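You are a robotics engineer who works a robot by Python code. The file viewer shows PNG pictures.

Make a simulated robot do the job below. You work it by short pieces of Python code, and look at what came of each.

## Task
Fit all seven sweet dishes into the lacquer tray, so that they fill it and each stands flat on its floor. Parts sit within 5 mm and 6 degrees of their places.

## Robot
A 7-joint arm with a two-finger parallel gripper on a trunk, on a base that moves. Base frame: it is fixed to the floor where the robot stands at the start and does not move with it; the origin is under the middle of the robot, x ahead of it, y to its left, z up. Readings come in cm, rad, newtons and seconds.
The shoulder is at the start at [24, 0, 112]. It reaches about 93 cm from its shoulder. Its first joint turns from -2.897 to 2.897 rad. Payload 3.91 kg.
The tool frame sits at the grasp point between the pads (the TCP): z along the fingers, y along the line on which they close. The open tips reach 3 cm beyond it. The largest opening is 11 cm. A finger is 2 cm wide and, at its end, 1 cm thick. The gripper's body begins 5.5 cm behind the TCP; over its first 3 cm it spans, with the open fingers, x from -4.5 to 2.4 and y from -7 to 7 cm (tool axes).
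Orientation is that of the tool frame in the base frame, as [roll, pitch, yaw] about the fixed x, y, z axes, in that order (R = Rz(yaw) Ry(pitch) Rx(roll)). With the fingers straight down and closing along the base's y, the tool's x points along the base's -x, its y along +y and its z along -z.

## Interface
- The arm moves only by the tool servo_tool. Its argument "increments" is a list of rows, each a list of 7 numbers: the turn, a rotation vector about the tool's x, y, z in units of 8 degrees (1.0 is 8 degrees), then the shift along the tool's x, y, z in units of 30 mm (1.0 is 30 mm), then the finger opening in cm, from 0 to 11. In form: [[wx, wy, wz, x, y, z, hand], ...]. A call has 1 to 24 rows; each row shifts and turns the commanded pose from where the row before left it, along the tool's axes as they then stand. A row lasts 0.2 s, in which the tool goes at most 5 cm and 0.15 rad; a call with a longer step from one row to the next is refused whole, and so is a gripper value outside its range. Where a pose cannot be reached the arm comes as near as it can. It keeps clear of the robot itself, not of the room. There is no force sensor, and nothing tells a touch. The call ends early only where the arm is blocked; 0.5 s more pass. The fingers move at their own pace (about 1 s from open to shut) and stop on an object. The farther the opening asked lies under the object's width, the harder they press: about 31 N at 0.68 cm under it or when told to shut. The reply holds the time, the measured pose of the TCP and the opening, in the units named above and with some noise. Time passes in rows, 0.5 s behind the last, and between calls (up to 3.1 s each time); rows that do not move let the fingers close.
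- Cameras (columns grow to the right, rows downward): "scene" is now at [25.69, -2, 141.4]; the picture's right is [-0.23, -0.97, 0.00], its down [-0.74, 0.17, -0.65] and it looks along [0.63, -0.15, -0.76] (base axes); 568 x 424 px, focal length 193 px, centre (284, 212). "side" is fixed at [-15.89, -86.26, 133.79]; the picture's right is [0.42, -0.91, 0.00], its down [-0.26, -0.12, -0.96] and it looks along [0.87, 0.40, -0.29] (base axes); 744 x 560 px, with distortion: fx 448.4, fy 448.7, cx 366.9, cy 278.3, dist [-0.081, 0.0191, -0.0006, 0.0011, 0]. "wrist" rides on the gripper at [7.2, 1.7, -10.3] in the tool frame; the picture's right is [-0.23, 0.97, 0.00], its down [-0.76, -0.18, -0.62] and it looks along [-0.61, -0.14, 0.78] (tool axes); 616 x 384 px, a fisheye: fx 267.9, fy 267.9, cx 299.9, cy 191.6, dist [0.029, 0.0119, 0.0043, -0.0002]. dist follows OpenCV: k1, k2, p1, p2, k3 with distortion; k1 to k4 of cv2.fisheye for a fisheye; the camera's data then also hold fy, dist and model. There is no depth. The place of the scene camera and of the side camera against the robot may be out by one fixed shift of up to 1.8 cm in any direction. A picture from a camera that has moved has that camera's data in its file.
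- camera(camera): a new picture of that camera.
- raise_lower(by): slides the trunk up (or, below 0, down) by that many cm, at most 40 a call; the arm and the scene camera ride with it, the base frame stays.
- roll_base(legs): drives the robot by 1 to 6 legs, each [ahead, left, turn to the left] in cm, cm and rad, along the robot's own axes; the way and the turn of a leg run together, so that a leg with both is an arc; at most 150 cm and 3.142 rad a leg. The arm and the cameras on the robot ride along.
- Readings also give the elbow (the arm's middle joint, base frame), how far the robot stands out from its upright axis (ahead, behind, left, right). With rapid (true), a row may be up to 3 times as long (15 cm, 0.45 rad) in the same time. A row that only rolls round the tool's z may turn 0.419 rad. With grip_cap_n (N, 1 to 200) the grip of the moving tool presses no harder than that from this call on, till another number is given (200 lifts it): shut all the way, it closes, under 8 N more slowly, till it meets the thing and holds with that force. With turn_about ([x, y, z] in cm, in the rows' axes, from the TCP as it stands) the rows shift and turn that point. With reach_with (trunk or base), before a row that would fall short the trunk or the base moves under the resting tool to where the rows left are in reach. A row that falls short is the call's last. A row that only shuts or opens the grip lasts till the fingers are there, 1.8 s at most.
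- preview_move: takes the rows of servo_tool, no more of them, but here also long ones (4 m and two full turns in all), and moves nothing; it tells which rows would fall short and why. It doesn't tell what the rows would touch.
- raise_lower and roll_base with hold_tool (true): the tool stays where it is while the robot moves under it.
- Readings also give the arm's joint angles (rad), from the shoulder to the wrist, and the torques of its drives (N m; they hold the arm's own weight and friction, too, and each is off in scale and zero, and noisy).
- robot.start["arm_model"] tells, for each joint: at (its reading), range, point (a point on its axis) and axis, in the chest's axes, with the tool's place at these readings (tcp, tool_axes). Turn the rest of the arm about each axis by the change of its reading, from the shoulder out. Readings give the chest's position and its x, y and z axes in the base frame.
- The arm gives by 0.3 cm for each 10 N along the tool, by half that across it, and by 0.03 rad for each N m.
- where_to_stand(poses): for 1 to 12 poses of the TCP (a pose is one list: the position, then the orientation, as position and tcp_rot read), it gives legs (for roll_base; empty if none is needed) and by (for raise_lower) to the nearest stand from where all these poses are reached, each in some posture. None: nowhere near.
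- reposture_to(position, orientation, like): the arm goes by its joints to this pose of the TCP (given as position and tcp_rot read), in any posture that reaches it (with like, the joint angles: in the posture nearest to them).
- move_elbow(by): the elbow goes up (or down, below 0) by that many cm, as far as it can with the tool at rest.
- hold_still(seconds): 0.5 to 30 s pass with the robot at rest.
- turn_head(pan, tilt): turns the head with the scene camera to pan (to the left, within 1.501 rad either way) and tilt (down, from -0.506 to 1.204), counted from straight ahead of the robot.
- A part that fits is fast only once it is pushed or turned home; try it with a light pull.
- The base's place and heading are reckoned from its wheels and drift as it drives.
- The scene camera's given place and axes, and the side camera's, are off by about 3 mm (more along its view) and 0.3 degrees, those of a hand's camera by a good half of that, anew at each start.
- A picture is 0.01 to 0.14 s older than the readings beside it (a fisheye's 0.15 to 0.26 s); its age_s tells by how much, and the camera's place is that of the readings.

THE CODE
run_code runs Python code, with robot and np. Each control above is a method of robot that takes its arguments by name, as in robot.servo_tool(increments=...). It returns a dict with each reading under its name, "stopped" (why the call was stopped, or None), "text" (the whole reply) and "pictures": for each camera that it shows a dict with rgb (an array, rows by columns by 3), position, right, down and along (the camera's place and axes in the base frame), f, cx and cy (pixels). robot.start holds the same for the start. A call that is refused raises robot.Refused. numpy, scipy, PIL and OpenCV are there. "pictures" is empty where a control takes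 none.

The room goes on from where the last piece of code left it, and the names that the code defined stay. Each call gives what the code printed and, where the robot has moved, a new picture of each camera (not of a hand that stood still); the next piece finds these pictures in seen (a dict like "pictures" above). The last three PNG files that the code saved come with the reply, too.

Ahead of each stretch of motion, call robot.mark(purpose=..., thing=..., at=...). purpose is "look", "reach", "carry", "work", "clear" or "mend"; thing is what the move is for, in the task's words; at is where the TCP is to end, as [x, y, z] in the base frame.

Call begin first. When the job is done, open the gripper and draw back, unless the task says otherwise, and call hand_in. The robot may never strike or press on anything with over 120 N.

Request:
begin()

```text
The code runs in /workdir/runs/start0.
time_s: 0.0
position: [50.1, 15.82, 114.12]
tcp_rot: [3.141, 0.0, 3.141]
finger_gap: 10.99
joint angles: [-1.656, 1.714, 0.929, 2.231, 1.03, 1.96, 2.41]
joint torques: [0.06, 11.93, -5.48, -3.58, 0.19, 0.03, 0.06]
elbow: [23.85, 35.44, 119.35]
trunk travel left (down, up): [-63.5, 4.8]
robot x, y, heading: [-0.1, 0.25, -0.0]
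stands out: [55.2, 34.0, 42.7, 34.0]
chest position: [13.98, 0.04, 112.01]
chest axes: [[1.0, 0.0, 0.0], [0.0, 1.0, 0.0], [0.0, 0.0, 1.0]]
head pan, tilt: [-0.227, 0.862]
at 0 s; pictures: scene, wrist, side
```

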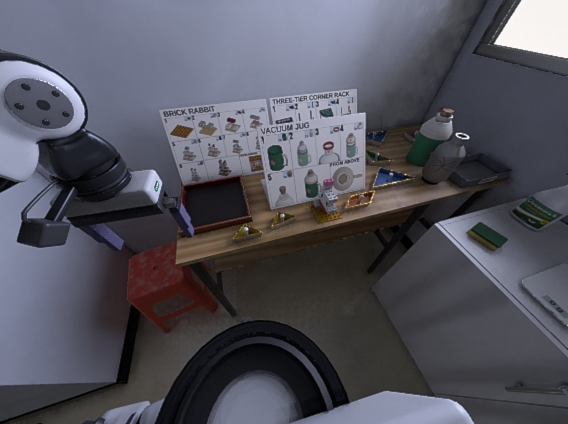

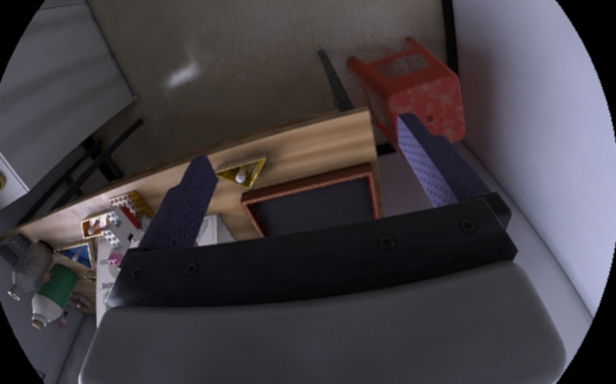

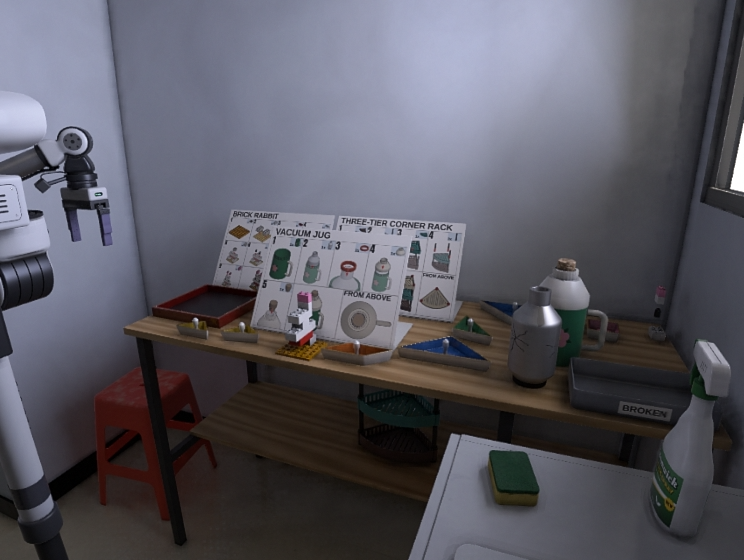

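```python
import numpy as np, cv2
from PIL import Image
print(robot.start.keys())
for k,v in robot.start.items():
    if k not in('pictures',): print(k, v)
for k,p in robot.start['pictures'].items():
    print(k,{a:(b if a!='rgb' else b.shape) for a,b in p.items()})
def crop(rgb,box,s,name,interp=cv2.INTER_CUBIC,gain=1.0):
    x0,y0,x1,y1=box
    im=rgb[y0:y1,x0:x1]
    im=cv2.resize(im,None,fx=s,fy=s,interpolation=interp)
    if gain!=1: im=np.clip(255*(im/255.)**(1/gain),0,255).astype(np.uint8)
    Image.fromarray(im).save(name)
P0=robot.start['pictures']
crop(P0['scene']['rgb'],(150,80,520,270),4,'a.png',gain=1.3)
crop(P0['side']['rgb'],(110,190,430,400),4,'b.png',gain=1.3)
crop(P0['side']['rgb'],(380,230,744,440),4,'c.png',gain=1.3)
```

```text
dict_keys(['stopped', 'text', 'time_s', 'position', 'tcp_rot', 'finger_gap', 'joint angles', 'joint torques', 'elbow', 'trunk travel left (down, up)', 'robot x, y, heading', 'stands out', 'chest position', 'chest axes', 'head pan, tilt', 'pictures', 'arm_model'])
stopped None
text time_s: 0.0
position: [50.1, 15.82, 114.12]
tcp_rot: [3.141, 0.0, 3.141]
finger_gap: 10.99
joint angles: [-1.656, 1.714, 0.929, 2.231, 1.03, 1.96, 2.41]
joint torques: [0.06, 11.93, -5.48, -3.58, 0.19, 0.03, 0.06]
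elbow: [23.85, 35.44, 119.35]
trunk travel left (down, up): [-63.5, 4.8]
robot x, y, heading: [-0.1, 0.25, -0.0]
stands out: [55.2, 34.0, 42.7, 34.0]
chest position: [13.98, 0.04, 112.01]
chest axes: [[1.0, 0.0, 0.0], [0.0, 1.0, 0.0], [0.0, 0.0, 1.0]]
head pan, tilt: [-0.227, 0.862]
time_s 0.0
position [50.1, 15.82, 114.12]
tcp_rot [3.141, 0.0, 3.141]
finger_gap 10.99
joint angles [-1.656, 1.714, 0.929, 2.231, 1.03, 1.96, 2.41]
joint torques [0.06, 11.93, -5.48, -3.58, 0.19, 0.03, 0.06]
elbow [23.85, 35.44, 119.35]
trunk travel left (down, up) [-63.5, 4.8]
robot x, y, heading [-0.1, 0.25, -0.0]
stands out [55.2, 34.0, 42.7, 34.0]
chest position [13.98, 0.04, 112.01]
chest axes [[1.0, 0.0, 0.0], [0.0, 1.0, 0.0], [0.0, 0.0, 1.0]]
head pan, tilt [-0.227, 0.862]
arm_model {'at': [-1.65632, 1.71426, 0.92939, 2.23071, 1.02992, 1.9607, 2.41013], 'range': [[-2.86234, 2.86234], [-1.15192, 2.16421], [-2.56563, 2.56563], [0.03491, 2.56563], [-2.86234, 2.86234], [-2.00713, 2.00713], [-3.00197, 3.00197]], 'point': [[10.0, 0.0, 10.0], [10.0, 0.0, 0.0], [9.09, 10.65, 1.54], [9.8, 35.44, 7.24], [19.23, 31.04, 13.3], [36.08, 15.91, 22.61], [36.08, 15.91, 15.61]], 'axis': [[0.0, 0.0, -1.0], [0.9963, 0.0855, 0.0], [-0.0846, 0.9861, 0.143], [0.5864, 0.1653, -0.793], [0.6884, -0.6177, 0.3802], [0.6679, 0.7442, -0.0002], [-0.0001, -0.0002, -1.0]], 'slides': [False, False, False, False, False, False, False], 'tcp': [36.08, 15.91, 2.11], 'tool_axes': [[-1.0, -0.0001, 0.0001], [-0.0001, 1.0, -0.0002], [-0.0001, -0.0002, -1.0]]}
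scene {'position': array([ 25.69,  -2.  , 141.4 ]), 'right': array([-0.2251, -0.9743,  0.    ]), 'down': array([-0.7398,  0.1709, -0.6508]), 'along': array([ 0.6341, -0.1465, -0.7592]), 'f': 193.4, 'cx': 284.0, 'cy': 212.0, 'age_s': 0.051, 'rgb': (424, 568, 3)}
wrist {'position': array([ 42.74,  17.53, 124.42]), 'right': array([ 2.277e-01,  9.738e-01, -7.000e-04]), 'down': array([ 0.7616, -0.1777,  0.6233]), 'along': array([ 0.6068, -0.1425, -0.782 ]), 'f': 267.9, 'cx': 299.9, 'cy': 191.6, 'fy': 267.9, 'dist': array([ 0.029 ,  0.0119,  0.0043, -0.0002]), 'model': 'fisheye', 'age_s': 0.225, 'rgb': (384, 616, 3)}
side {'position': array([-15.89, -86.26, 133.79]), 'right': array([ 0.4157, -0.9095,  0.    ]), 'down': array([-0.2617, -0.1196, -0.9577]), 'along': array([ 0.8711,  0.3981, -0.2877]), 'f': 448.4, 'cx': 366.9, 'cy': 278.3, 'fy': 448.7, 'dist': array([-0.081 ,  0.0191, -0.0006,  0.0011,  0.    ]), 'model': 'radial', 'age_s': 0.02, 'rgb': (560, 744, 3)}
at 0 s; pictures: a.png, b.png, c.png
```

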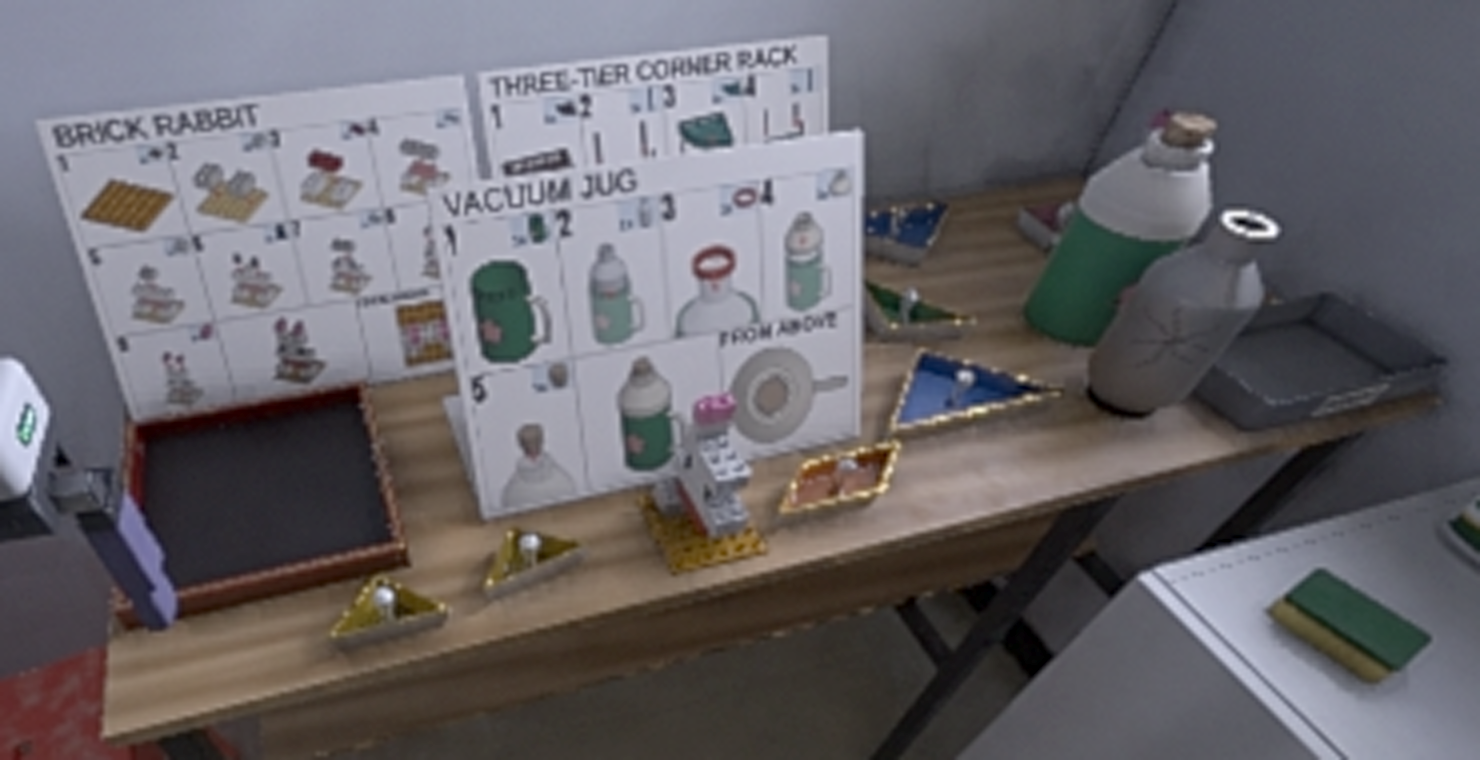

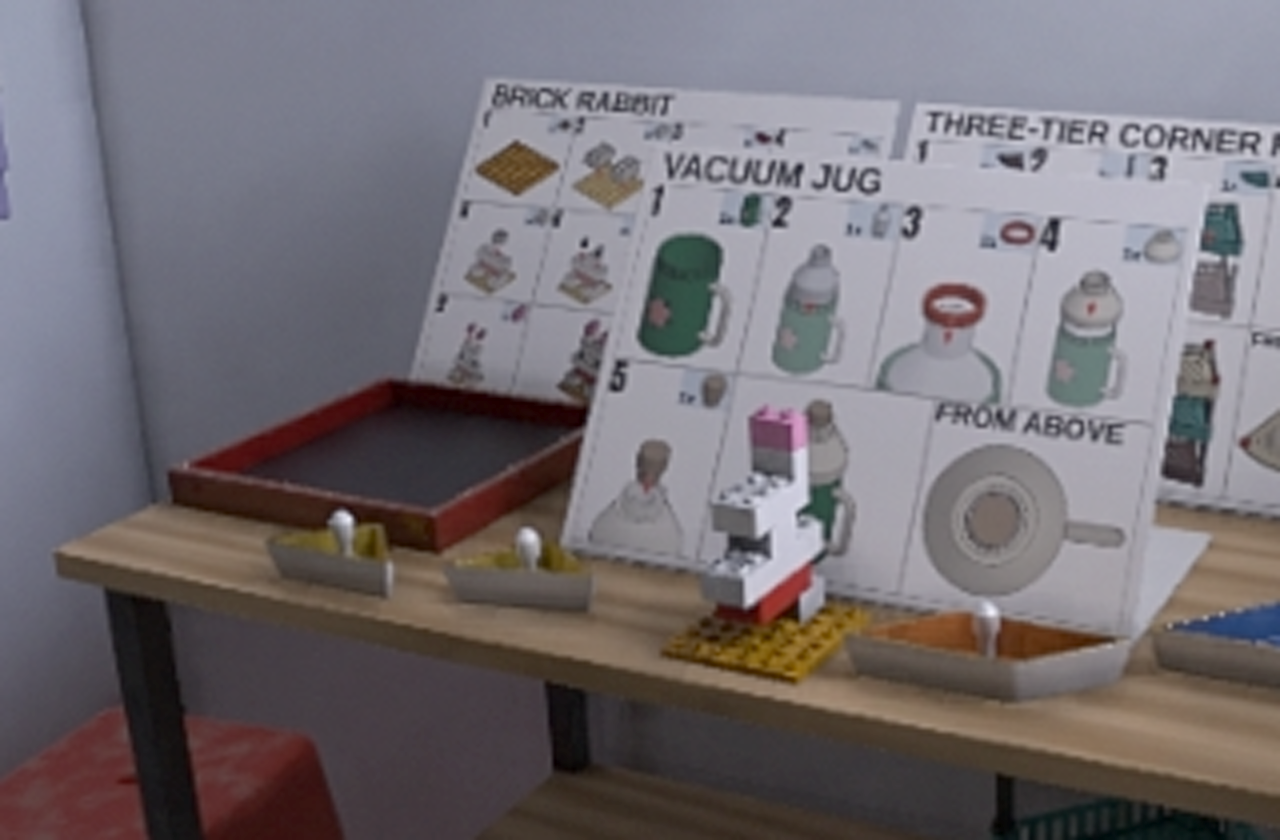

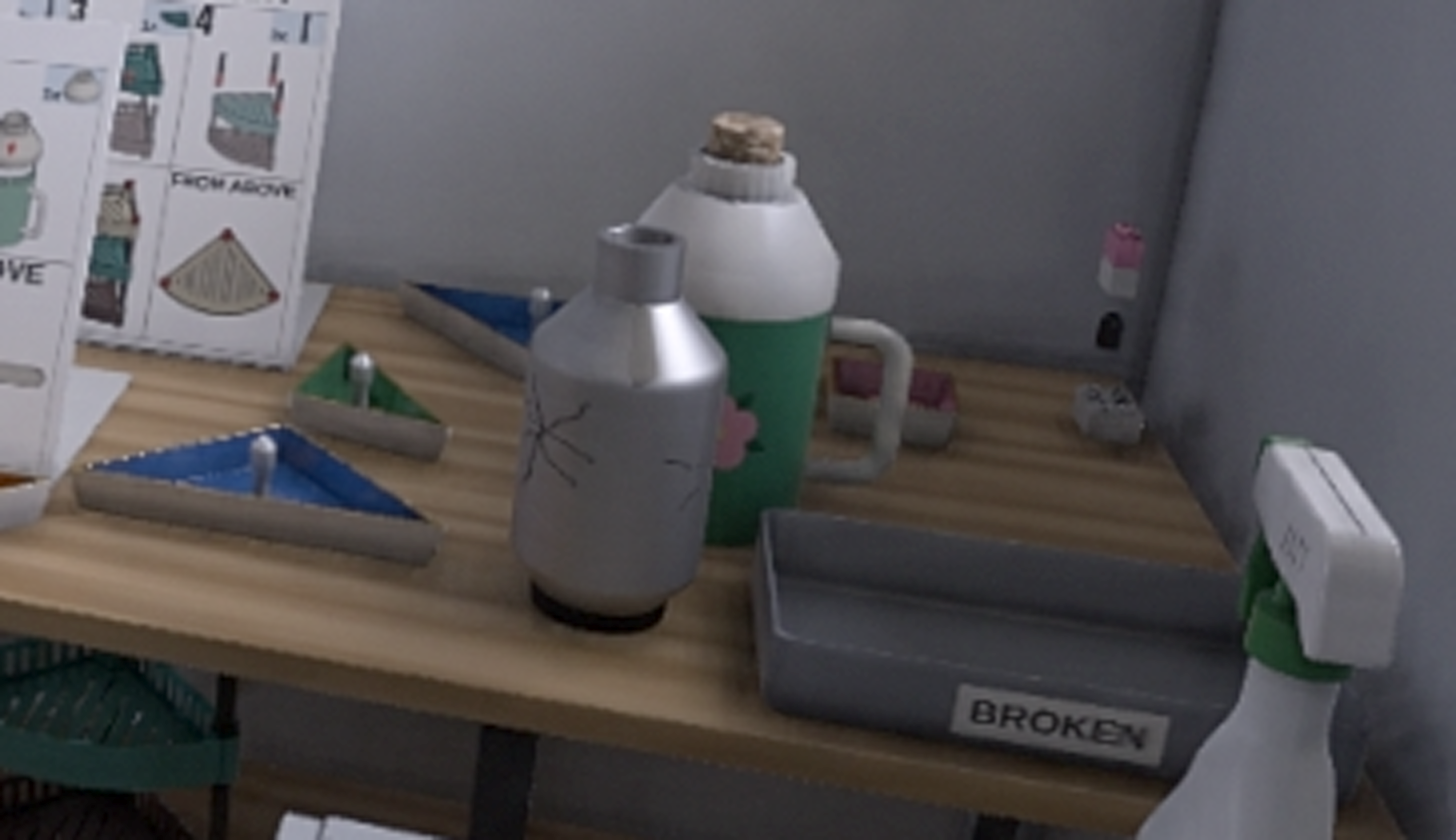

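```python
from scipy.spatial.transform import Rotation as Rot
from scipy.optimize import least_squares
def camR(c): 
    M=np.array([c['right'],c['down'],c['along']],float)
    U,S,Vt=np.linalg.svd(M); return U@Vt
def proj(c,P):
    P=np.atleast_2d(np.array(P,float))
    q=(P-np.array(c['position']))@camR(c).T
    m=c.get('model'); fy=c.get('fy',c['f'])
    if m=='fisheye':
        r=np.hypot(q[:,0],q[:,1]); th=np.arctan2(r,q[:,2]); k=c['dist']
        td=th*(1+k[0]*th**2+k[1]*th**4+k[2]*th**6+k[3]*th**8)
        s=td/np.maximum(r,1e-9); x=q[:,0]*s; y=q[:,1]*s
    else:
        x=q[:,0]/q[:,2]; y=q[:,1]/q[:,2]
        if m=='radial':
            k1,k2,p1,p2,k3=c['dist']; r2=x*x+y*y; d=1+k1*r2+k2*r2*r2+k3*r2**3
            x,y=x*d+2*p1*x*y+p2*(r2+2*x*x), y*d+p1*(r2+2*y*y)+2*p2*x*y
    return np.stack([c['f']*x+c['cx'],fy*y+c['cy']],1)
def ray(c,uv):
    uv=np.atleast_2d(np.array(uv,float)); fy=c.get('fy',c['f']); m=c.get('model')
    x=(uv[:,0]-c['cx'])/c['f']; y=(uv[:,1]-c['cy'])/fy
    if m=='fisheye':
        td=np.hypot(x,y); th=td.copy(); k=c['dist']
        for _ in range(20):
            f=th*(1+k[0]*th**2+k[1]*th**4+k[2]*th**6+k[3]*th**8)-td
            th-=f/(1+3*k[0]*th**2+5*k[1]*th**4+7*k[2]*th**6+9*k[3]*th**8)
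        s=np.sin(th)/np.maximum(td,1e-9); d=np.stack([x*s,y*s,np.cos(th)],1)
    else:
        if m=='radial':
            k1,k2,p1,p2,k3=c['dist']; x0,y0=x.copy(),y.copy()
            for _ in range(30):
                r2=x*x+y*y; dd=1+k1*r2+k2*r2*r2+k3*r2**3
                x,y=(x0-2*p1*x*y-p2*(r2+2*x*x))/dd,(y0-p1*(r2+2*y*y)-2*p2*x*y)/dd
        d=np.stack([x,y,np.ones_like(x)],1); d/=np.linalg.norm(d,axis=1)[:,None]
    return d@camR(c)
def onz(c,uv,z):
    d=ray(c,uv); o=np.array(c['position']); t=(z-o[2])/d[:,2]; return o+d*t[:,None]
def tri(obs):
    A=np.zeros((3,3)); b=np.zeros(3); L=[]
    for c,uv in obs:
        d=ray(c,uv)[0]; M=np.eye(3)-np.outer(d,d); A+=M; b+=M@np.array(c['position']); L.append((M,np.array(c['position'])))
    p=np.linalg.solve(A,b); return p,[round(float(np.linalg.norm(M@(p-o))),2) for M,o in L]
def grab(name,n=8):
    ps=[robot.camera(camera=name) for _ in range(n)]
    cs=[p['pictures'][name] for p in ps]
    c=dict(cs[-1]); c['rgbf']=np.mean([x['rgb'].astype(np.float32) for x in cs],0); c['rgb']=np.clip(c['rgbf']+.5,0,255).astype(np.uint8)
    for k in('position','right','down','along'): c[k]=np.mean([x[k] for x in cs],0)
    c['reply']=ps[-1]
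    return c
S0=grab('scene'); D0=grab('side'); W0=grab('wrist')
print(S0['reply']['text']); print(W0['position'],P0['wrist']['position'])
def zoom(c,box,s,name,gain=1.3,pts=None,polys=None,step=10):
    x0,y0,x1,y1=box
    im=cv2.resize(c['rgb'][y0:y1,x0:x1],None,fx=s,fy=s,interpolation=cv2.INTER_CUBIC)
    im=np.ascontiguousarray(np.clip(255*(im/255.)**(1/gain),0,255).astype(np.uint8))
    T=lambda u,v:((u-x0+.5)*s-.5,(v-y0+.5)*s-.5)
    if step:
      for u in range((x0//step+1)*step,x1,step):
        X=int(round(T(u,0)[0])); cv2.line(im,(X,0),(X,8),(255,255,0),1); cv2.putText(im,str(u),(X-12,20),0,.38,(255,255,0),1)
      for v in range((y0//step+1)*step,y1,step):
        Y=int(round(T(0,v)[1])); cv2.line(im,(0,Y),(8,Y),(255,255,0),1); cv2.putText(im,str(v),(10,Y+4),0,.38,(255,255,0),1)
    if pts is not None:
        for u,v in pts:
            X,Y=T(u,v); cv2.circle(im,(int(X*16),int(Y*16)),40,(0,255,0),1,cv2.LINE_AA,4)
    if polys is not None:
        for pl in polys:
            a=np.array([T(u,v) for u,v in pl]); cv2.polylines(im,[np.round(a*16).astype(np.int32)],False,(0,255,255),1,cv2.LINE_AA,4)
    if name: Image.fromarray(im).save(name)
    return im
zoom(S0,(170,165,340,260),8,'a.png')
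zoom(S0,(330,110,480,220),8,'b.png')
zoom(D0,(115,275,275,355),9,'c.png')
```

```text
taken
[ 42.74  17.53 124.42] [ 42.74  17.53 124.42]
at 0 s; pictures: a.png, b.png, c.png
```

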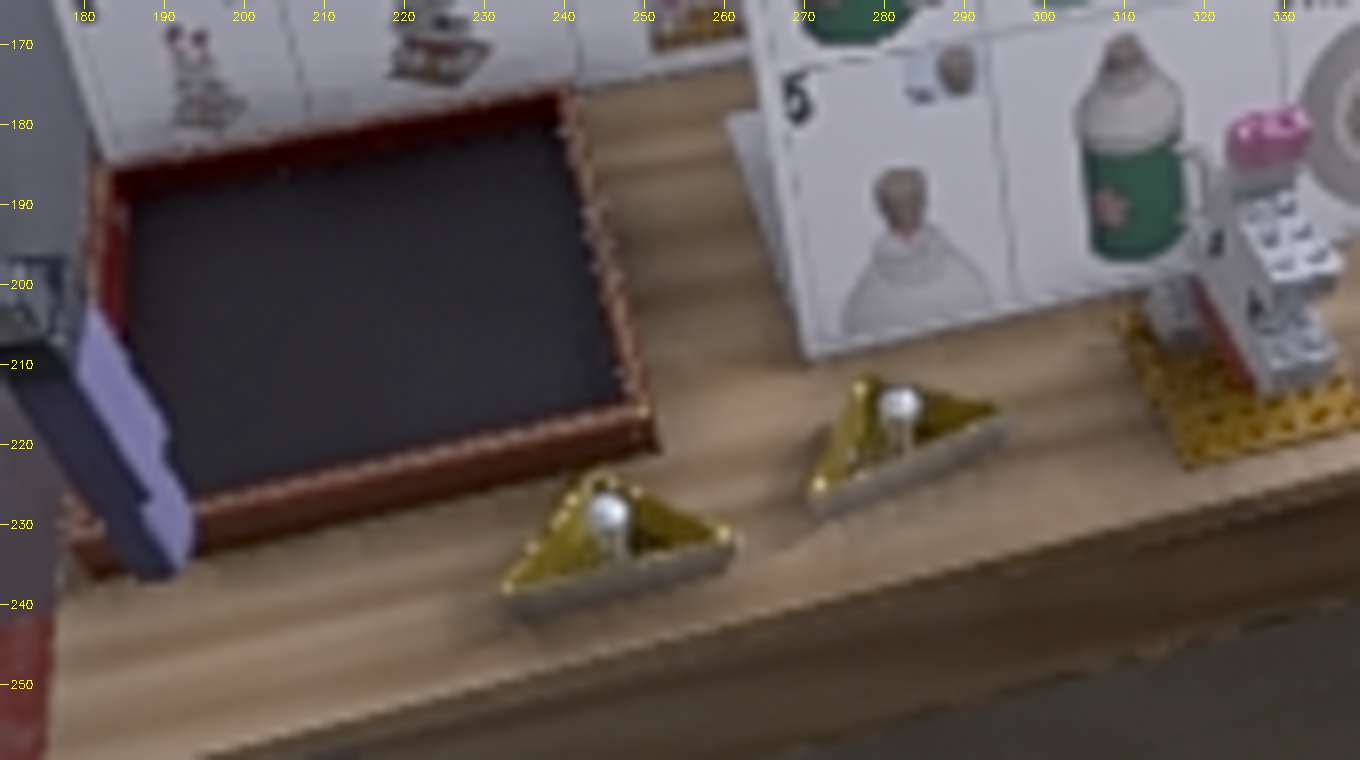

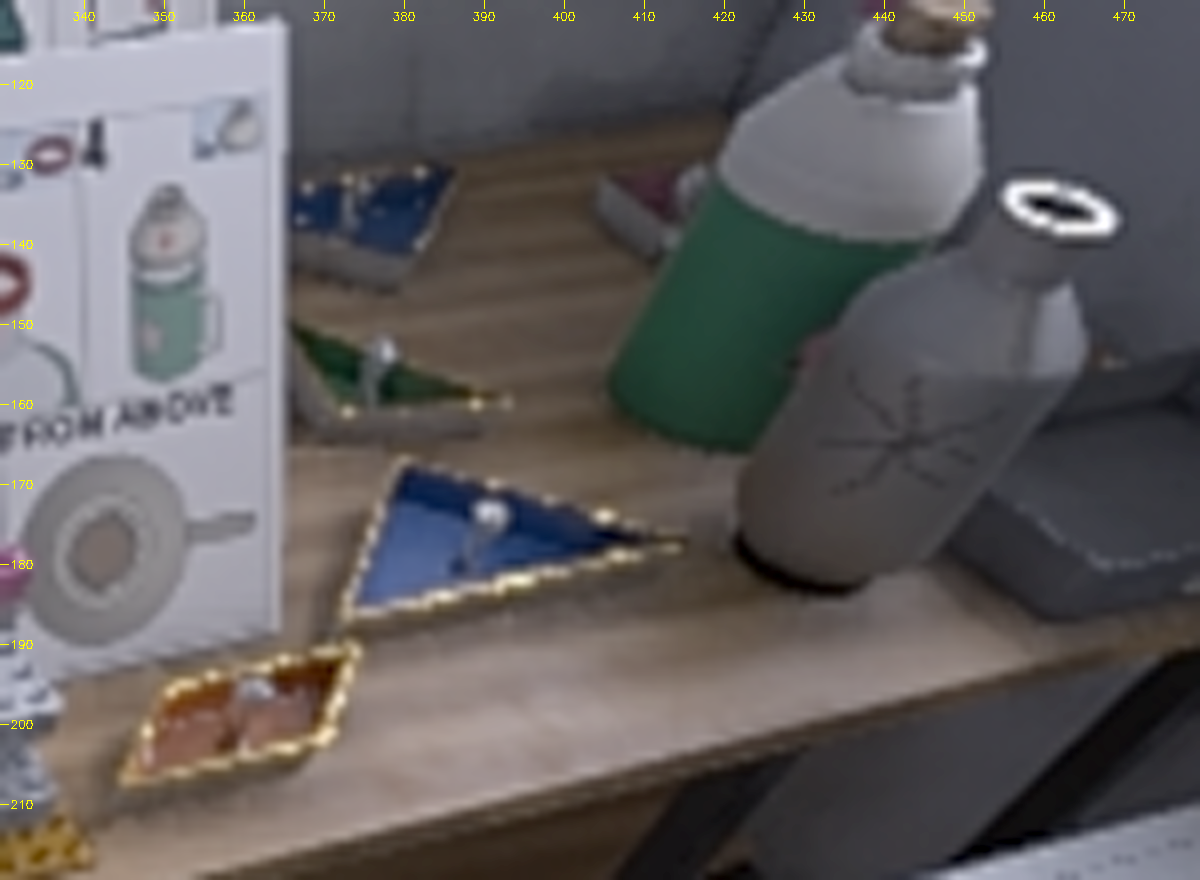

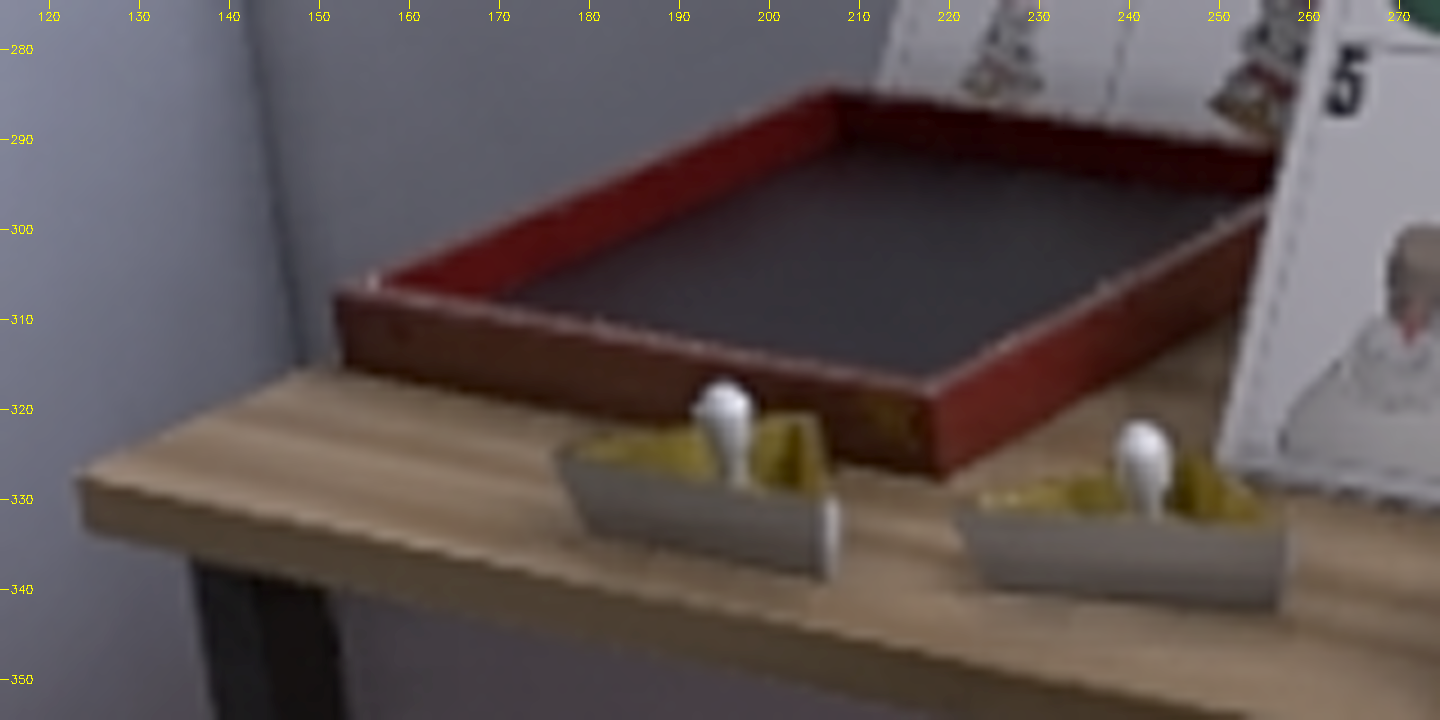

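```python
zoom(W0,(200,100,400,245),7,'a.png')
zoom(D0,(315,290,535,380),7,'b.png')
zoom(W0,(0,170,220,345),6,'c.png',gain=1.5)
```

```text
at 0 s; pictures: a.png, b.png, c.png
```

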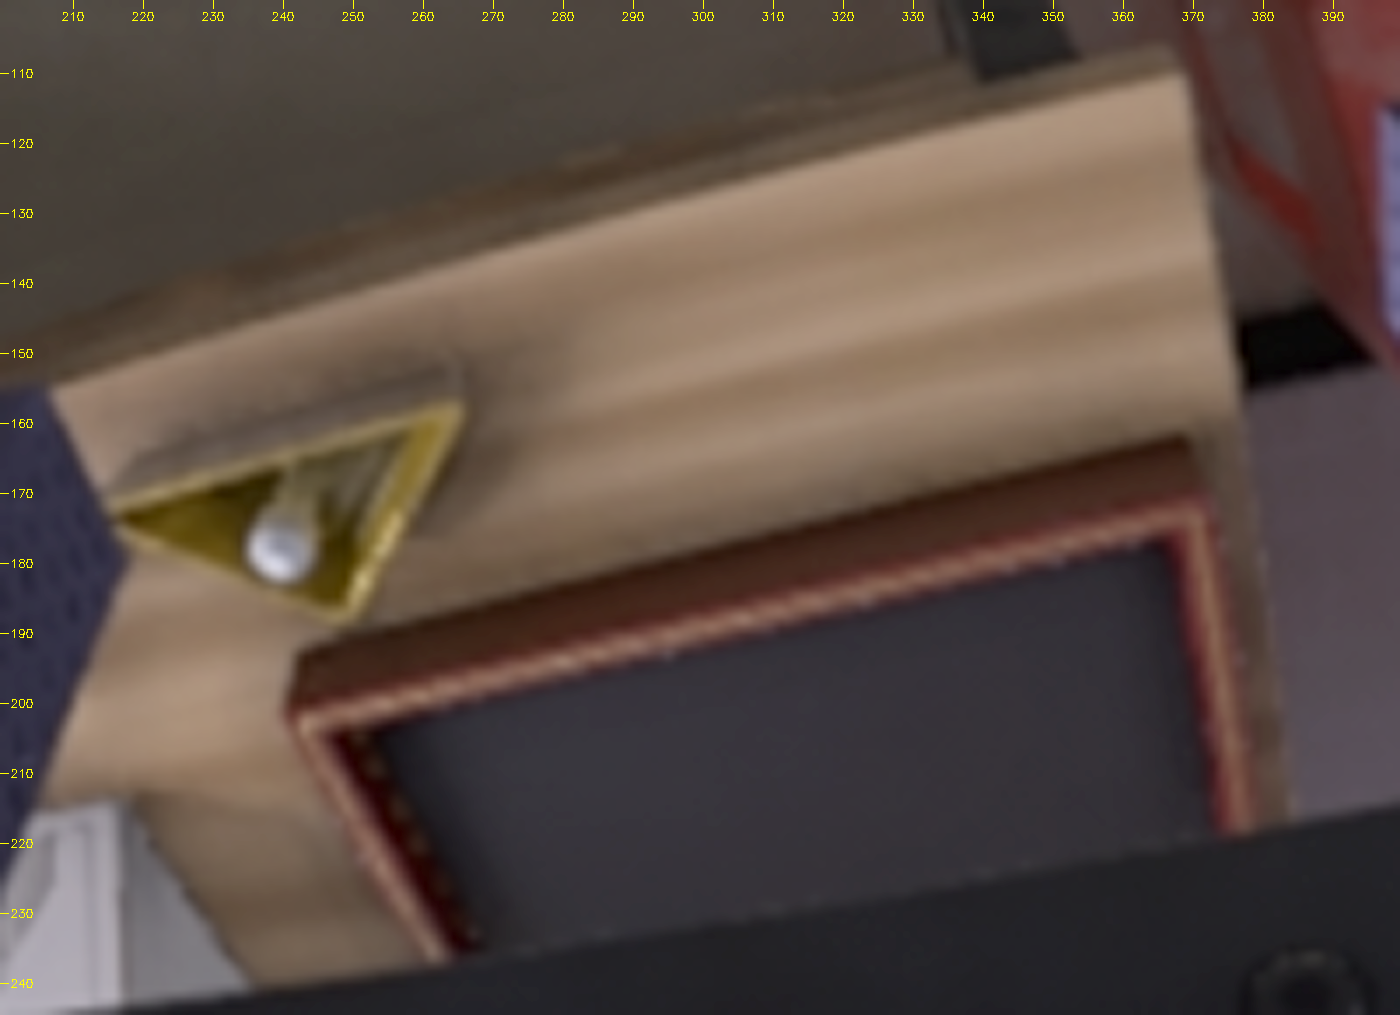

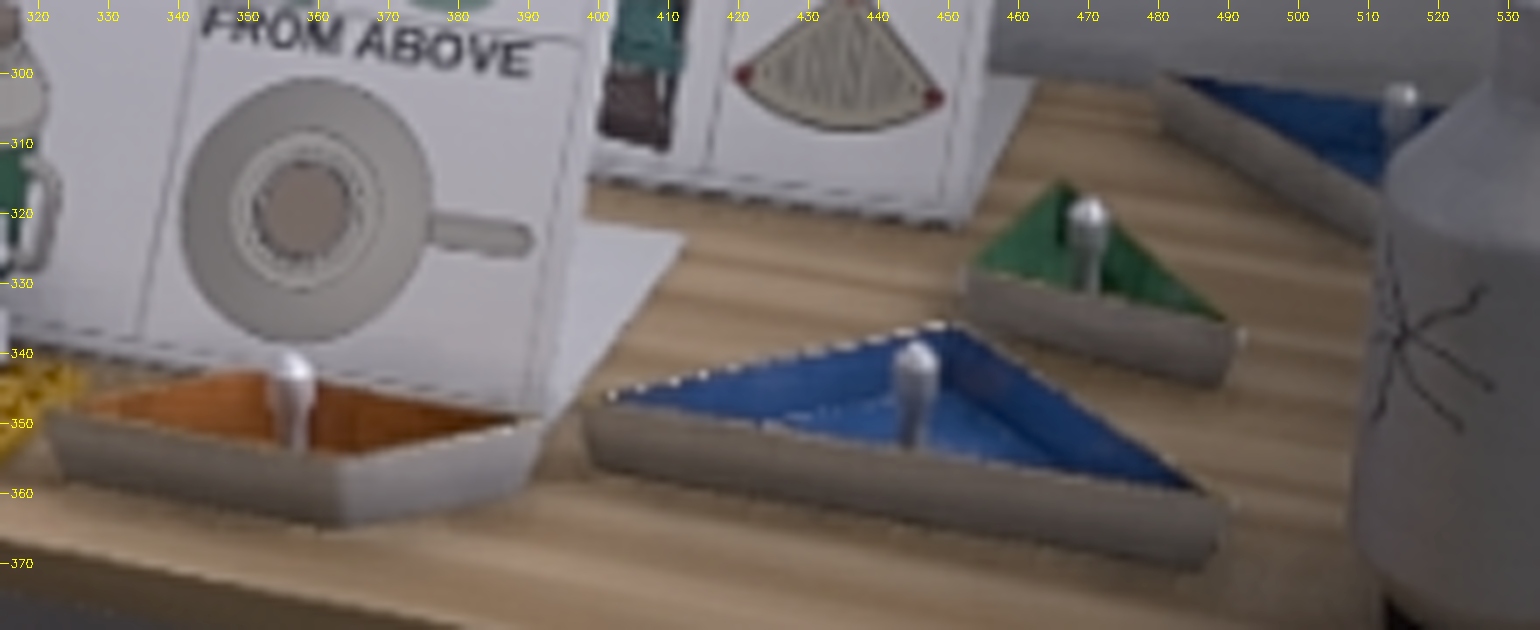

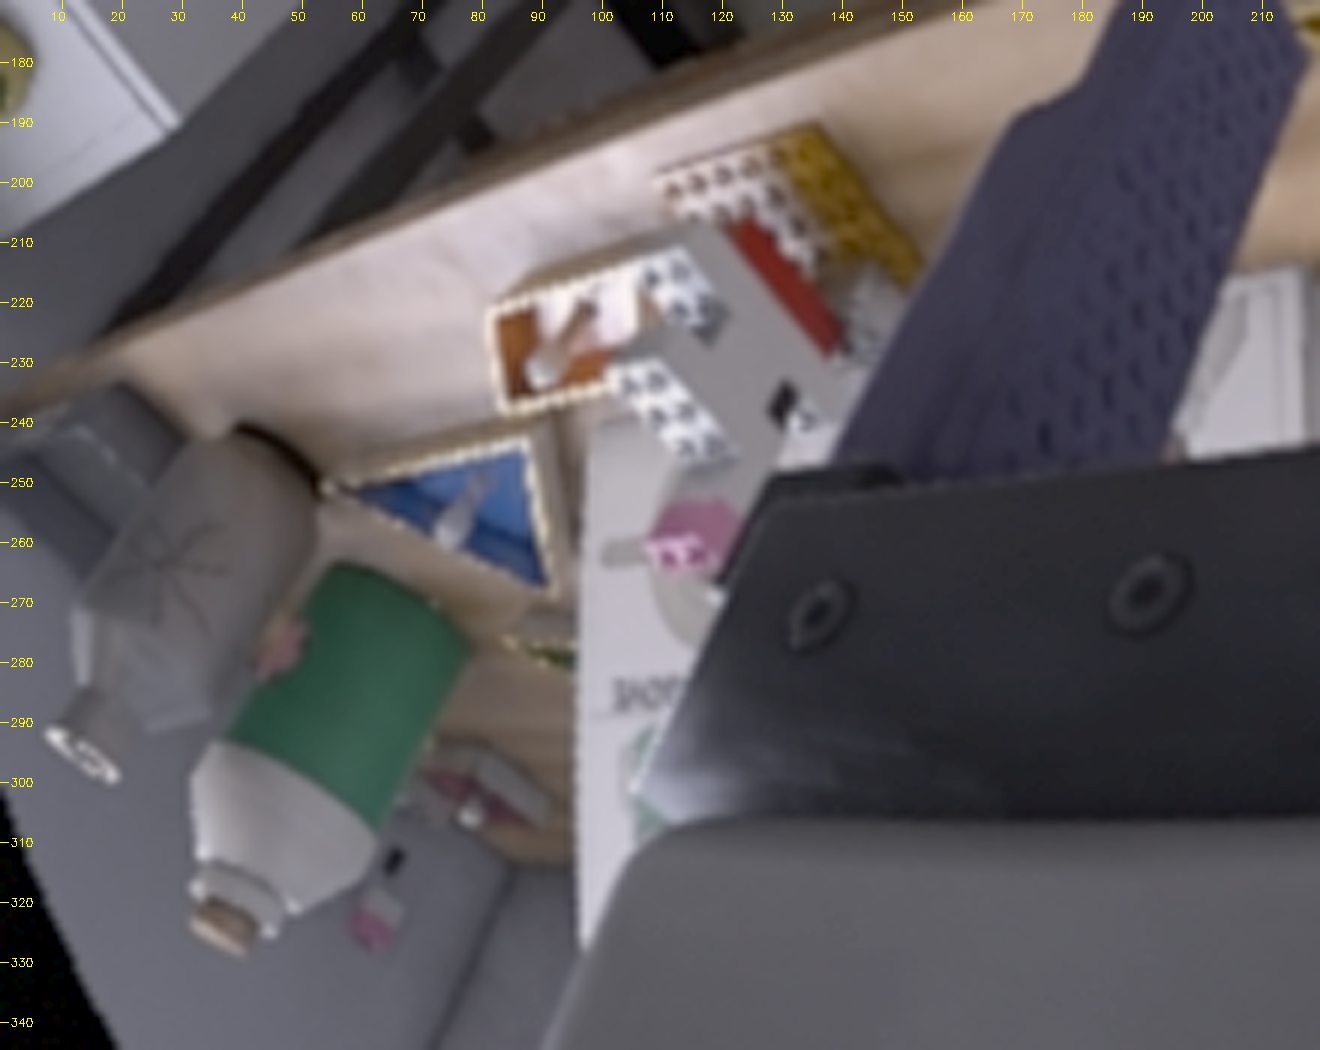

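```python
OBS={
'Y1':dict(S=(245.6,228.7),D=(195.0,319.9),W=(239.7,177.9)),
'Y2':dict(S=(282.1,215.1),D=(241.6,324.3)),
'O':dict(S=(361.6,195.8),D=(356.1,343.1),W=(90.4,231.3)),
'B1':dict(S=(390.8,173.8),D=(445.3,341.7),W=(74.9,257.9)),
'G':dict(S=(377.4,153.6),D=(470.0,320.9)),
'B2':dict(S=(374.3,133.3),D=(514.7,303.9)),
'P':dict(S=(416.1,132.3),W=(77.9,305.4)),
'flask':dict(S=(462.1,135.4),W=(13.4,295.4),D=(540,288.8)),
'tNRt':dict(S=(250.9,215.9),D=(218.4,318.2),W=(240.3,201.3)),
'tNRb':dict(S=(251.7,220.7),D=(219,327.9),W=(242.1,192.7)),
'tNLt':dict(D=(151.6,307),W=(372.4,171)),
'tNLb':dict(D=(152.6,314.8),W=(369.6,161.4)),
'tFLt':dict(S=(181.3,185),D=(206.2,284.3)),
'tabNL':dict(D=(122.9,327.7),W=(369,110),S=(175.3,265.3)),
'cardBL':dict(S=(270.6,209.6),D=(250.1,326.6),W=(217.5,213.5)),
'cardTR':dict(S=(365.4,111.8),D=(411,236)),
'cardTL':dict(S=(257,127.5),D=(273,226)),
'cardBR':dict(S=(364.8,188.3),D=(393,350)),
'card2TL':dict(S=(159,109.5),D=(231,209.3)),
'card2TR':dict(S=(266,98.3),D=(334.5,215)),
'card3TL':dict(S=(269.5,97.5),D=(338.7,215.5)),
'card3TR':dict(S=(356.5,88.5),D=(465.5,223)),
'cork':dict(S=(447,110.5),D=(566.5,260.5),W=(36.5,324.5)),
'rabbit':dict(S=(328.3,179.8),D=(304,292.5),W=(112.5,261.5)),
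}
def adj(c,x):
    c=dict(c); R=Rot.from_rotvec(x[3:6]).as_matrix(); c['position']=np.array(c['position'])+x[:3]
    for k in('right','down','along'): c[k]=R@np.array(c[k])
    return c
C0=dict(S=S0,D=D0,W=W0); names=list(OBS)
X0=np.array([tri([(C0[k],uv) for k,uv in OBS[n].items()])[0] for n in names])
def res(x):
    cs={k:adj(C0[k],x[6*i:6*i+6]) for i,k in enumerate('SDW')}; r=[]
    for j,n in enumerate(names):
        for k,uv in OBS[n].items(): r+=list((proj(cs[k],x[18+3*j:21+3*j])[0]-uv)/0.6)
    for i,(sp,sr) in enumerate([(1.0,.005),(1.0,.005),(.17,.003)]): r+=list(x[6*i:6*i+3]/sp)+list(x[6*i+3:6*i+6]/sr)
    return np.array(r)
sol=least_squares(res,np.r_[np.zeros(18),X0.ravel()],loss='soft_l1')
np.set_printoptions(precision=2,suppress=True,linewidth=170)
print(sol.x[:18].reshape(3,6)*[1,1,1,57.3,57.3,57.3])
cs={k:adj(C0[k],sol.x[6*i:6*i+6]) for i,k in enumerate('SDW')}
PT={}
for j,n in enumerate(names):
    PT[n]=sol.x[18+3*j:21+3*j]; print(n,PT[n],[ (k,np.round(proj(cs[k],PT[n])[0]-uv,1)) for k,uv in OBS[n].items()])
```

```text
[[ 0.33 -0.42 -0.63 -0.07  0.02 -0.03]
 [ 0.17 -0.21 -0.87  0.01  0.05 -0.07]
 [-0.01  0.02  0.04 -0.02 -0.    0.01]]
Y1 [65.87  1.55 87.89] [('S', array([-0.2,  0. ])), ('D', array([0., 0.])), ('W', array([-0.1,  0. ]))]
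Y2 [ 69.03 -11.76  87.79] [('S', array([ 0. , -0.1])), ('D', array([-0.,  0.]))]
O [ 71.58 -43.93  87.75] [('S', array([-0.3,  0.1])), ('D', array([ 0.2, -0.3])), ('W', array([-0.1, -0.4]))]
B1 [ 81.12 -62.94  87.62] [('S', array([-0.1,  0.3])), ('D', array([ 0. , -0.1])), ('W', array([-0.1,  0.1]))]
G [ 96.55 -65.56  87.68] [('S', array([-0. ,  0.2])), ('D', array([ 0. , -0.1]))]
B2 [115.48 -74.88  87.54] [('S', array([ 0., -0.])), ('D', array([-0.,  0.]))]
P [110.41 -97.29  88.22] [('S', array([-0.1, -0.3])), ('W', array([-0. , -0.2]))]
flask [ 78.13 -82.91 104.53] [('S', array([-0.2, -0. ])), ('W', array([-0. , -0.5])), ('D', array([ 0.1, -0.3]))]
tNRt [71.97 -0.92 86.56] [('S', array([0.3, 0.4])), ('D', array([-0.2,  0.2])), ('W', array([0.1, 0.4]))]
tNRb [71.9  -0.97 83.86] [('S', array([0.6, 0.3])), ('D', array([ 0.1, -0.5])), ('W', array([ 0.2, -0.1]))]
tNLt [70.48 24.   86.57] [('D', array([ 0.3, -0.2])), ('W', array([ 0. , -0.2]))]
tNLb [70.23 24.05 83.98] [('D', array([-0.3,  0.2])), ('W', array([-0.1,  0.2]))]
tFLt [95.32 25.68 86.41] [('S', array([-0.1,  0.5])), ('D', array([ 0.2, -0.3]))]
tabNL [60.47 25.   83.34] [('D', array([-0. ,  0.1])), ('W', array([-0.1, -0.2])), ('S', array([-0.2, -1.1]))]
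cardBL [76.12 -8.52 83.8 ] [('S', array([-0.4, -0.2])), ('D', array([-0. ,  0.2])), ('W', array([-0.2,  0. ]))]
cardTR [ 93.14 -49.46 109.97] [('S', array([-0.1,  0.3])), ('D', array([ 0.1, -0.2]))]
cardTL [ 90.29  -8.04 109.95] [('S', array([ 0. , -0.2])), ('D', array([-0.1,  0.2]))]
cardBR [ 78.7  -50.53  84.04] [('S', array([ 0., -0.])), ('D', array([-0.,  0.]))]
card2TL [111.9   26.32 110.28] [('S', array([-0. ,  0.2])), ('D', array([ 0.1, -0.2]))]
card2TR [114.69 -15.22 110.16] [('S', array([ 0. , -0.1])), ('D', array([-0. ,  0.1]))]
card3TL [114.89 -16.73 110.16] [('S', array([-0. ,  0.2])), ('D', array([ 0.1, -0.2]))]
card3TR [117.7  -58.2  110.08] [('S', array([ 0. , -0.3])), ('D', array([-0. ,  0.2]))]
cork [ 92.74 -87.39 107.41] [('S', array([ 0.3, -0.1])), ('D', array([-0.1,  0.6])), ('W', array([0.1, 0.7]))]
rabbit [ 72.74 -29.06  97.72] [('S', array([ 0.6, -0.2])), ('D', array([-0.4,  0.6])), ('W', array([0.1, 0.4]))]
at 0 s; pictures: none, as the robot has not moved
```

```python
zoom(S0,(100,150,568,424),3,'a.png',gain=1.8,step=20)
zoom(D0,(0,290,744,560),2,'b.png',gain=1.8,step=20)
zoom(W0,(0,0,616,384),2,'c.png',gain=1.6,step=20)
```

```text
at 0 s; pictures: a.png, b.png, c.png
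```

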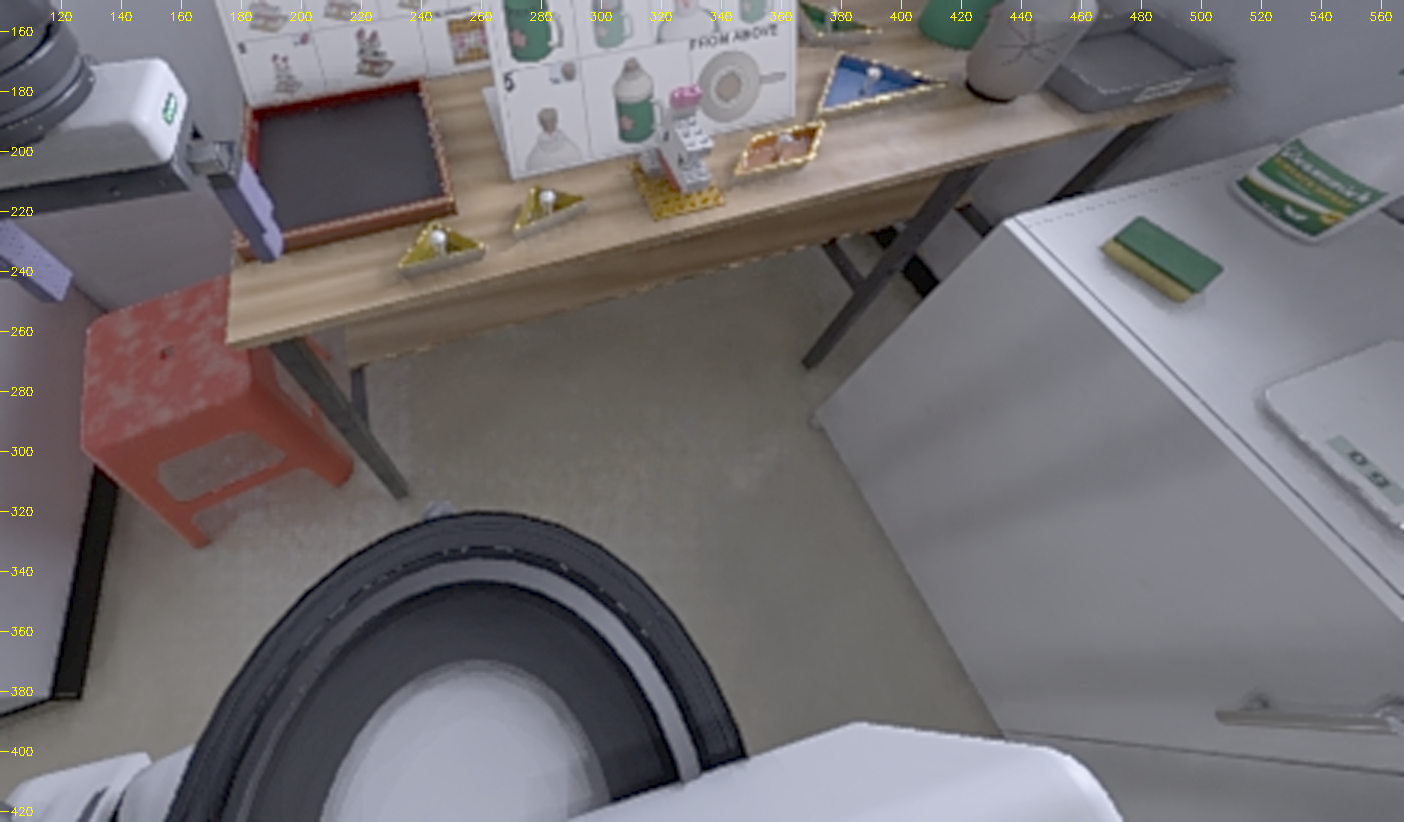

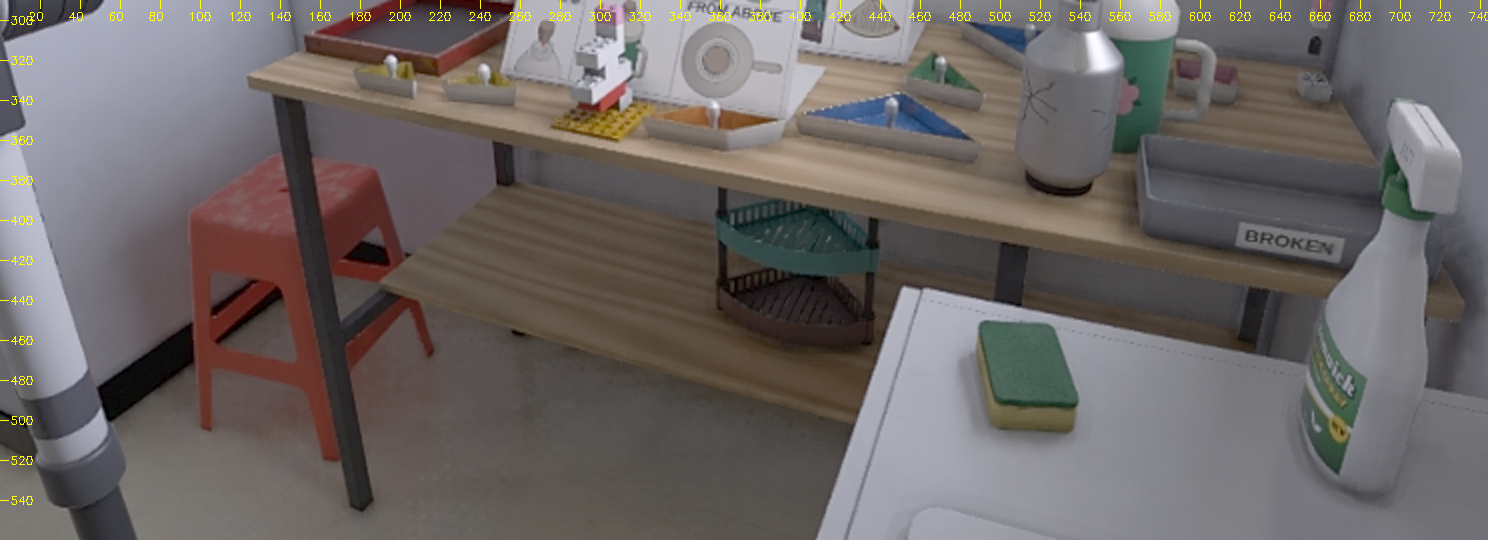

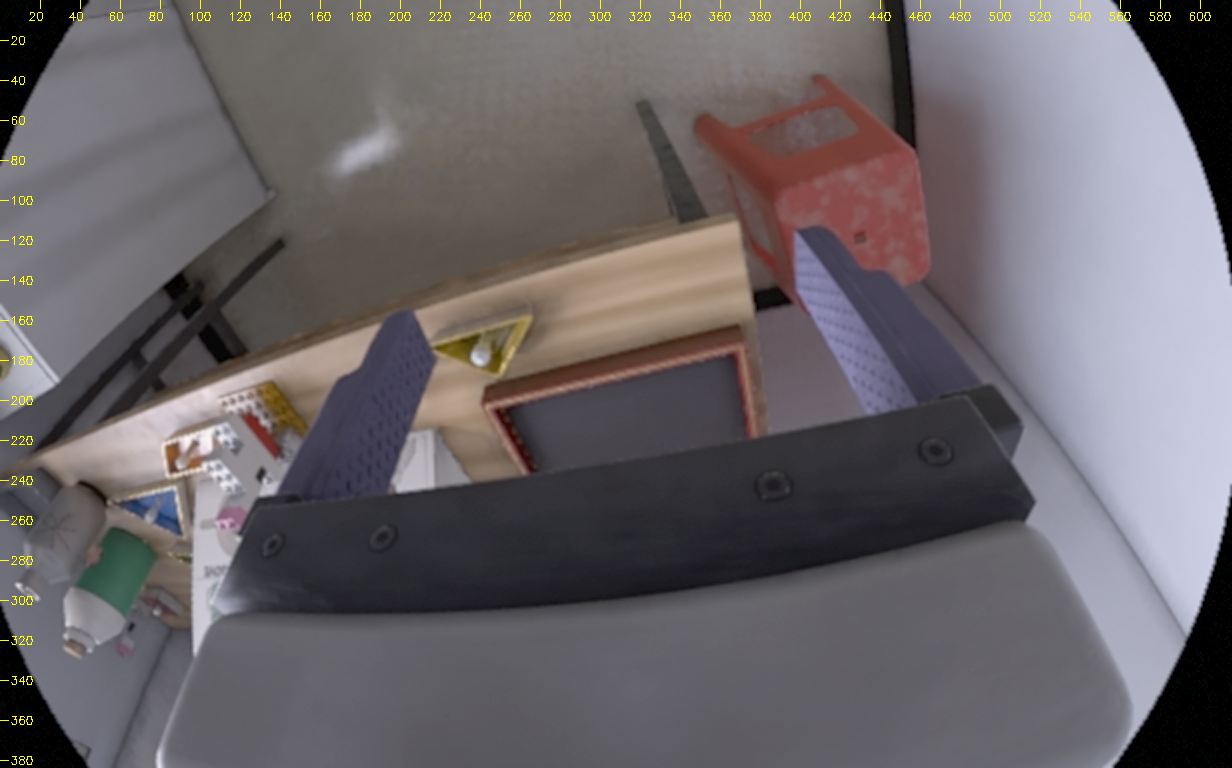

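```python
S,D,W=cs['S'],cs['D'],cs['W']
print('cab top corner',tri([(S,(435.5,223)),(D,(451,434)),(W,(28,192))]))
print('cab bottom corner',tri([(S,(371,289)),(W,(136,97))]), onz(S,[(371,289),(434,394)],0), onz(W,[(136,97),(86,0)],0))
zc=tri([(S,(435.5,223)),(D,(451,434))])[0][2]
print('cab top edge',onz(S,[(435.5,223),(567,356),(520,199)],zc),onz(D,[(451,434),(408,559),(743,488)],zc))
print('leg L',onz(S,[(233,315)],0),onz(D,[(180,544)],0),'leg mid',onz(S,[(369,272)],0),onz(W,[(140,122)],0))
print('table edge',onz(S,[(175.3,264.5),(300,234),(400,208),(509,178)],83.6),onz(S,[(380,129),(420,124)],83.6), onz(D,[(733,432),(672,341),(470,302)],83.6))
print('shelf',tri([(S,(216,271)),(D,(190,433))]))
print('wall left',onz(S,[(127,382),(139,310),(116,383),(100,388)],0),onz(W,[(443,0),(447,70)],0))
print('spray',onz(D,[(682,528)],zc),'top', tri([(D,(705,342)),(S,(600,140))]))
print('stool',onz(S,[(167,331),(213,311)],0))
print('cork etc', onz(D,[(535,386),(565,365),(657,338)],83.6))
def down(yaw): return [np.pi,0,np.pi+yaw]
for n in ['P','B2','G','B1','O','Y2','Y1']:
    print(n, robot.where_to_stand(poses=[list(PT[n])+down(-0.8)])['text'])
print(robot.where_to_stand(poses=[list(PT[n])+down(-0.5) for n in ['P','B2','G','B1','O','Y2','Y1']]+[[90,18,88]+down(0)])['text'])
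```

```text
cab top corner (array([ 57.71, -71.1 ,  80.14]), [0.05, 0.61, 0.63])
cab bottom corner (array([ 57.51, -71.53,   4.58]), [0.35, 0.35]) [[ 58.91 -74.08   0.  ]
 [  1.64 -78.72   0.  ]] [[ 57.76 -74.68   0.  ]
 [ -0.11 -79.26   0.  ]]
cab top edge [[  57.79  -71.38   79.91]
 [  13.91  -73.3    79.91]
 [  60.83 -117.33   79.91]] [[  57.03  -70.99   79.91]
 [  27.56  -72.78   79.91]
 [  61.06 -119.35   79.91]]
leg L [[64.1  23.02  0.  ]] [[64.05 22.23  0.  ]] leg mid [[ 70.74 -79.07   0.  ]] [[ 71.53 -79.88   0.  ]]
table edge [[  60.18   24.81   83.6 ]
 [  62.45  -16.75   83.6 ]
 [  65.45  -58.86   83.6 ]
 [  70.59 -118.93   83.6 ]] [[ 126.14  -86.44   83.6 ]
 [ 126.44 -115.01   83.6 ]] [[  72.15 -119.91   83.6 ]
 [ 114.04 -116.64   83.6 ]
 [ 122.81  -60.21   83.6 ]]
shelf (array([78.56, 24.51, 36.73]), [0.38, 0.38])
wall left [[43.62 81.36  0.  ]
 [81.29 83.98  0.  ]
 [44.52 87.07  0.  ]
 [44.24 94.8   0.  ]] [[47.18 82.04  0.  ]
 [81.25 82.69  0.  ]]
spray [[  47.88 -108.21   79.91]] top (array([  57.06, -107.84,  108.32]), [2.37, 2.37])
stool [[64.23 63.87  0.  ]
 [69.54 35.86  0.  ]]
cork etc [[  75.45  -84.42   83.6 ]
 [  88.27  -90.13   83.6 ]
 [ 114.67 -113.12   83.6 ]]
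P legs: None
by: None
B2 legs: [[45.0, -30.0, 0.0], [0.0, 0.0, -0.262]]
by: 0.0
G legs: [[30.0, -30.0, 0.0]]
by: 0.0
B1 legs: [[22.5, -22.5, 0.0]]
by: 0.0
O legs: [[7.5, -7.5, 0.0]]
by: 0.0
Y2 legs: []
by: 0.0
Y1 legs: []
by: 0.0
legs: None
by: None
at 0 s; pictures: scene, wrist, side
```

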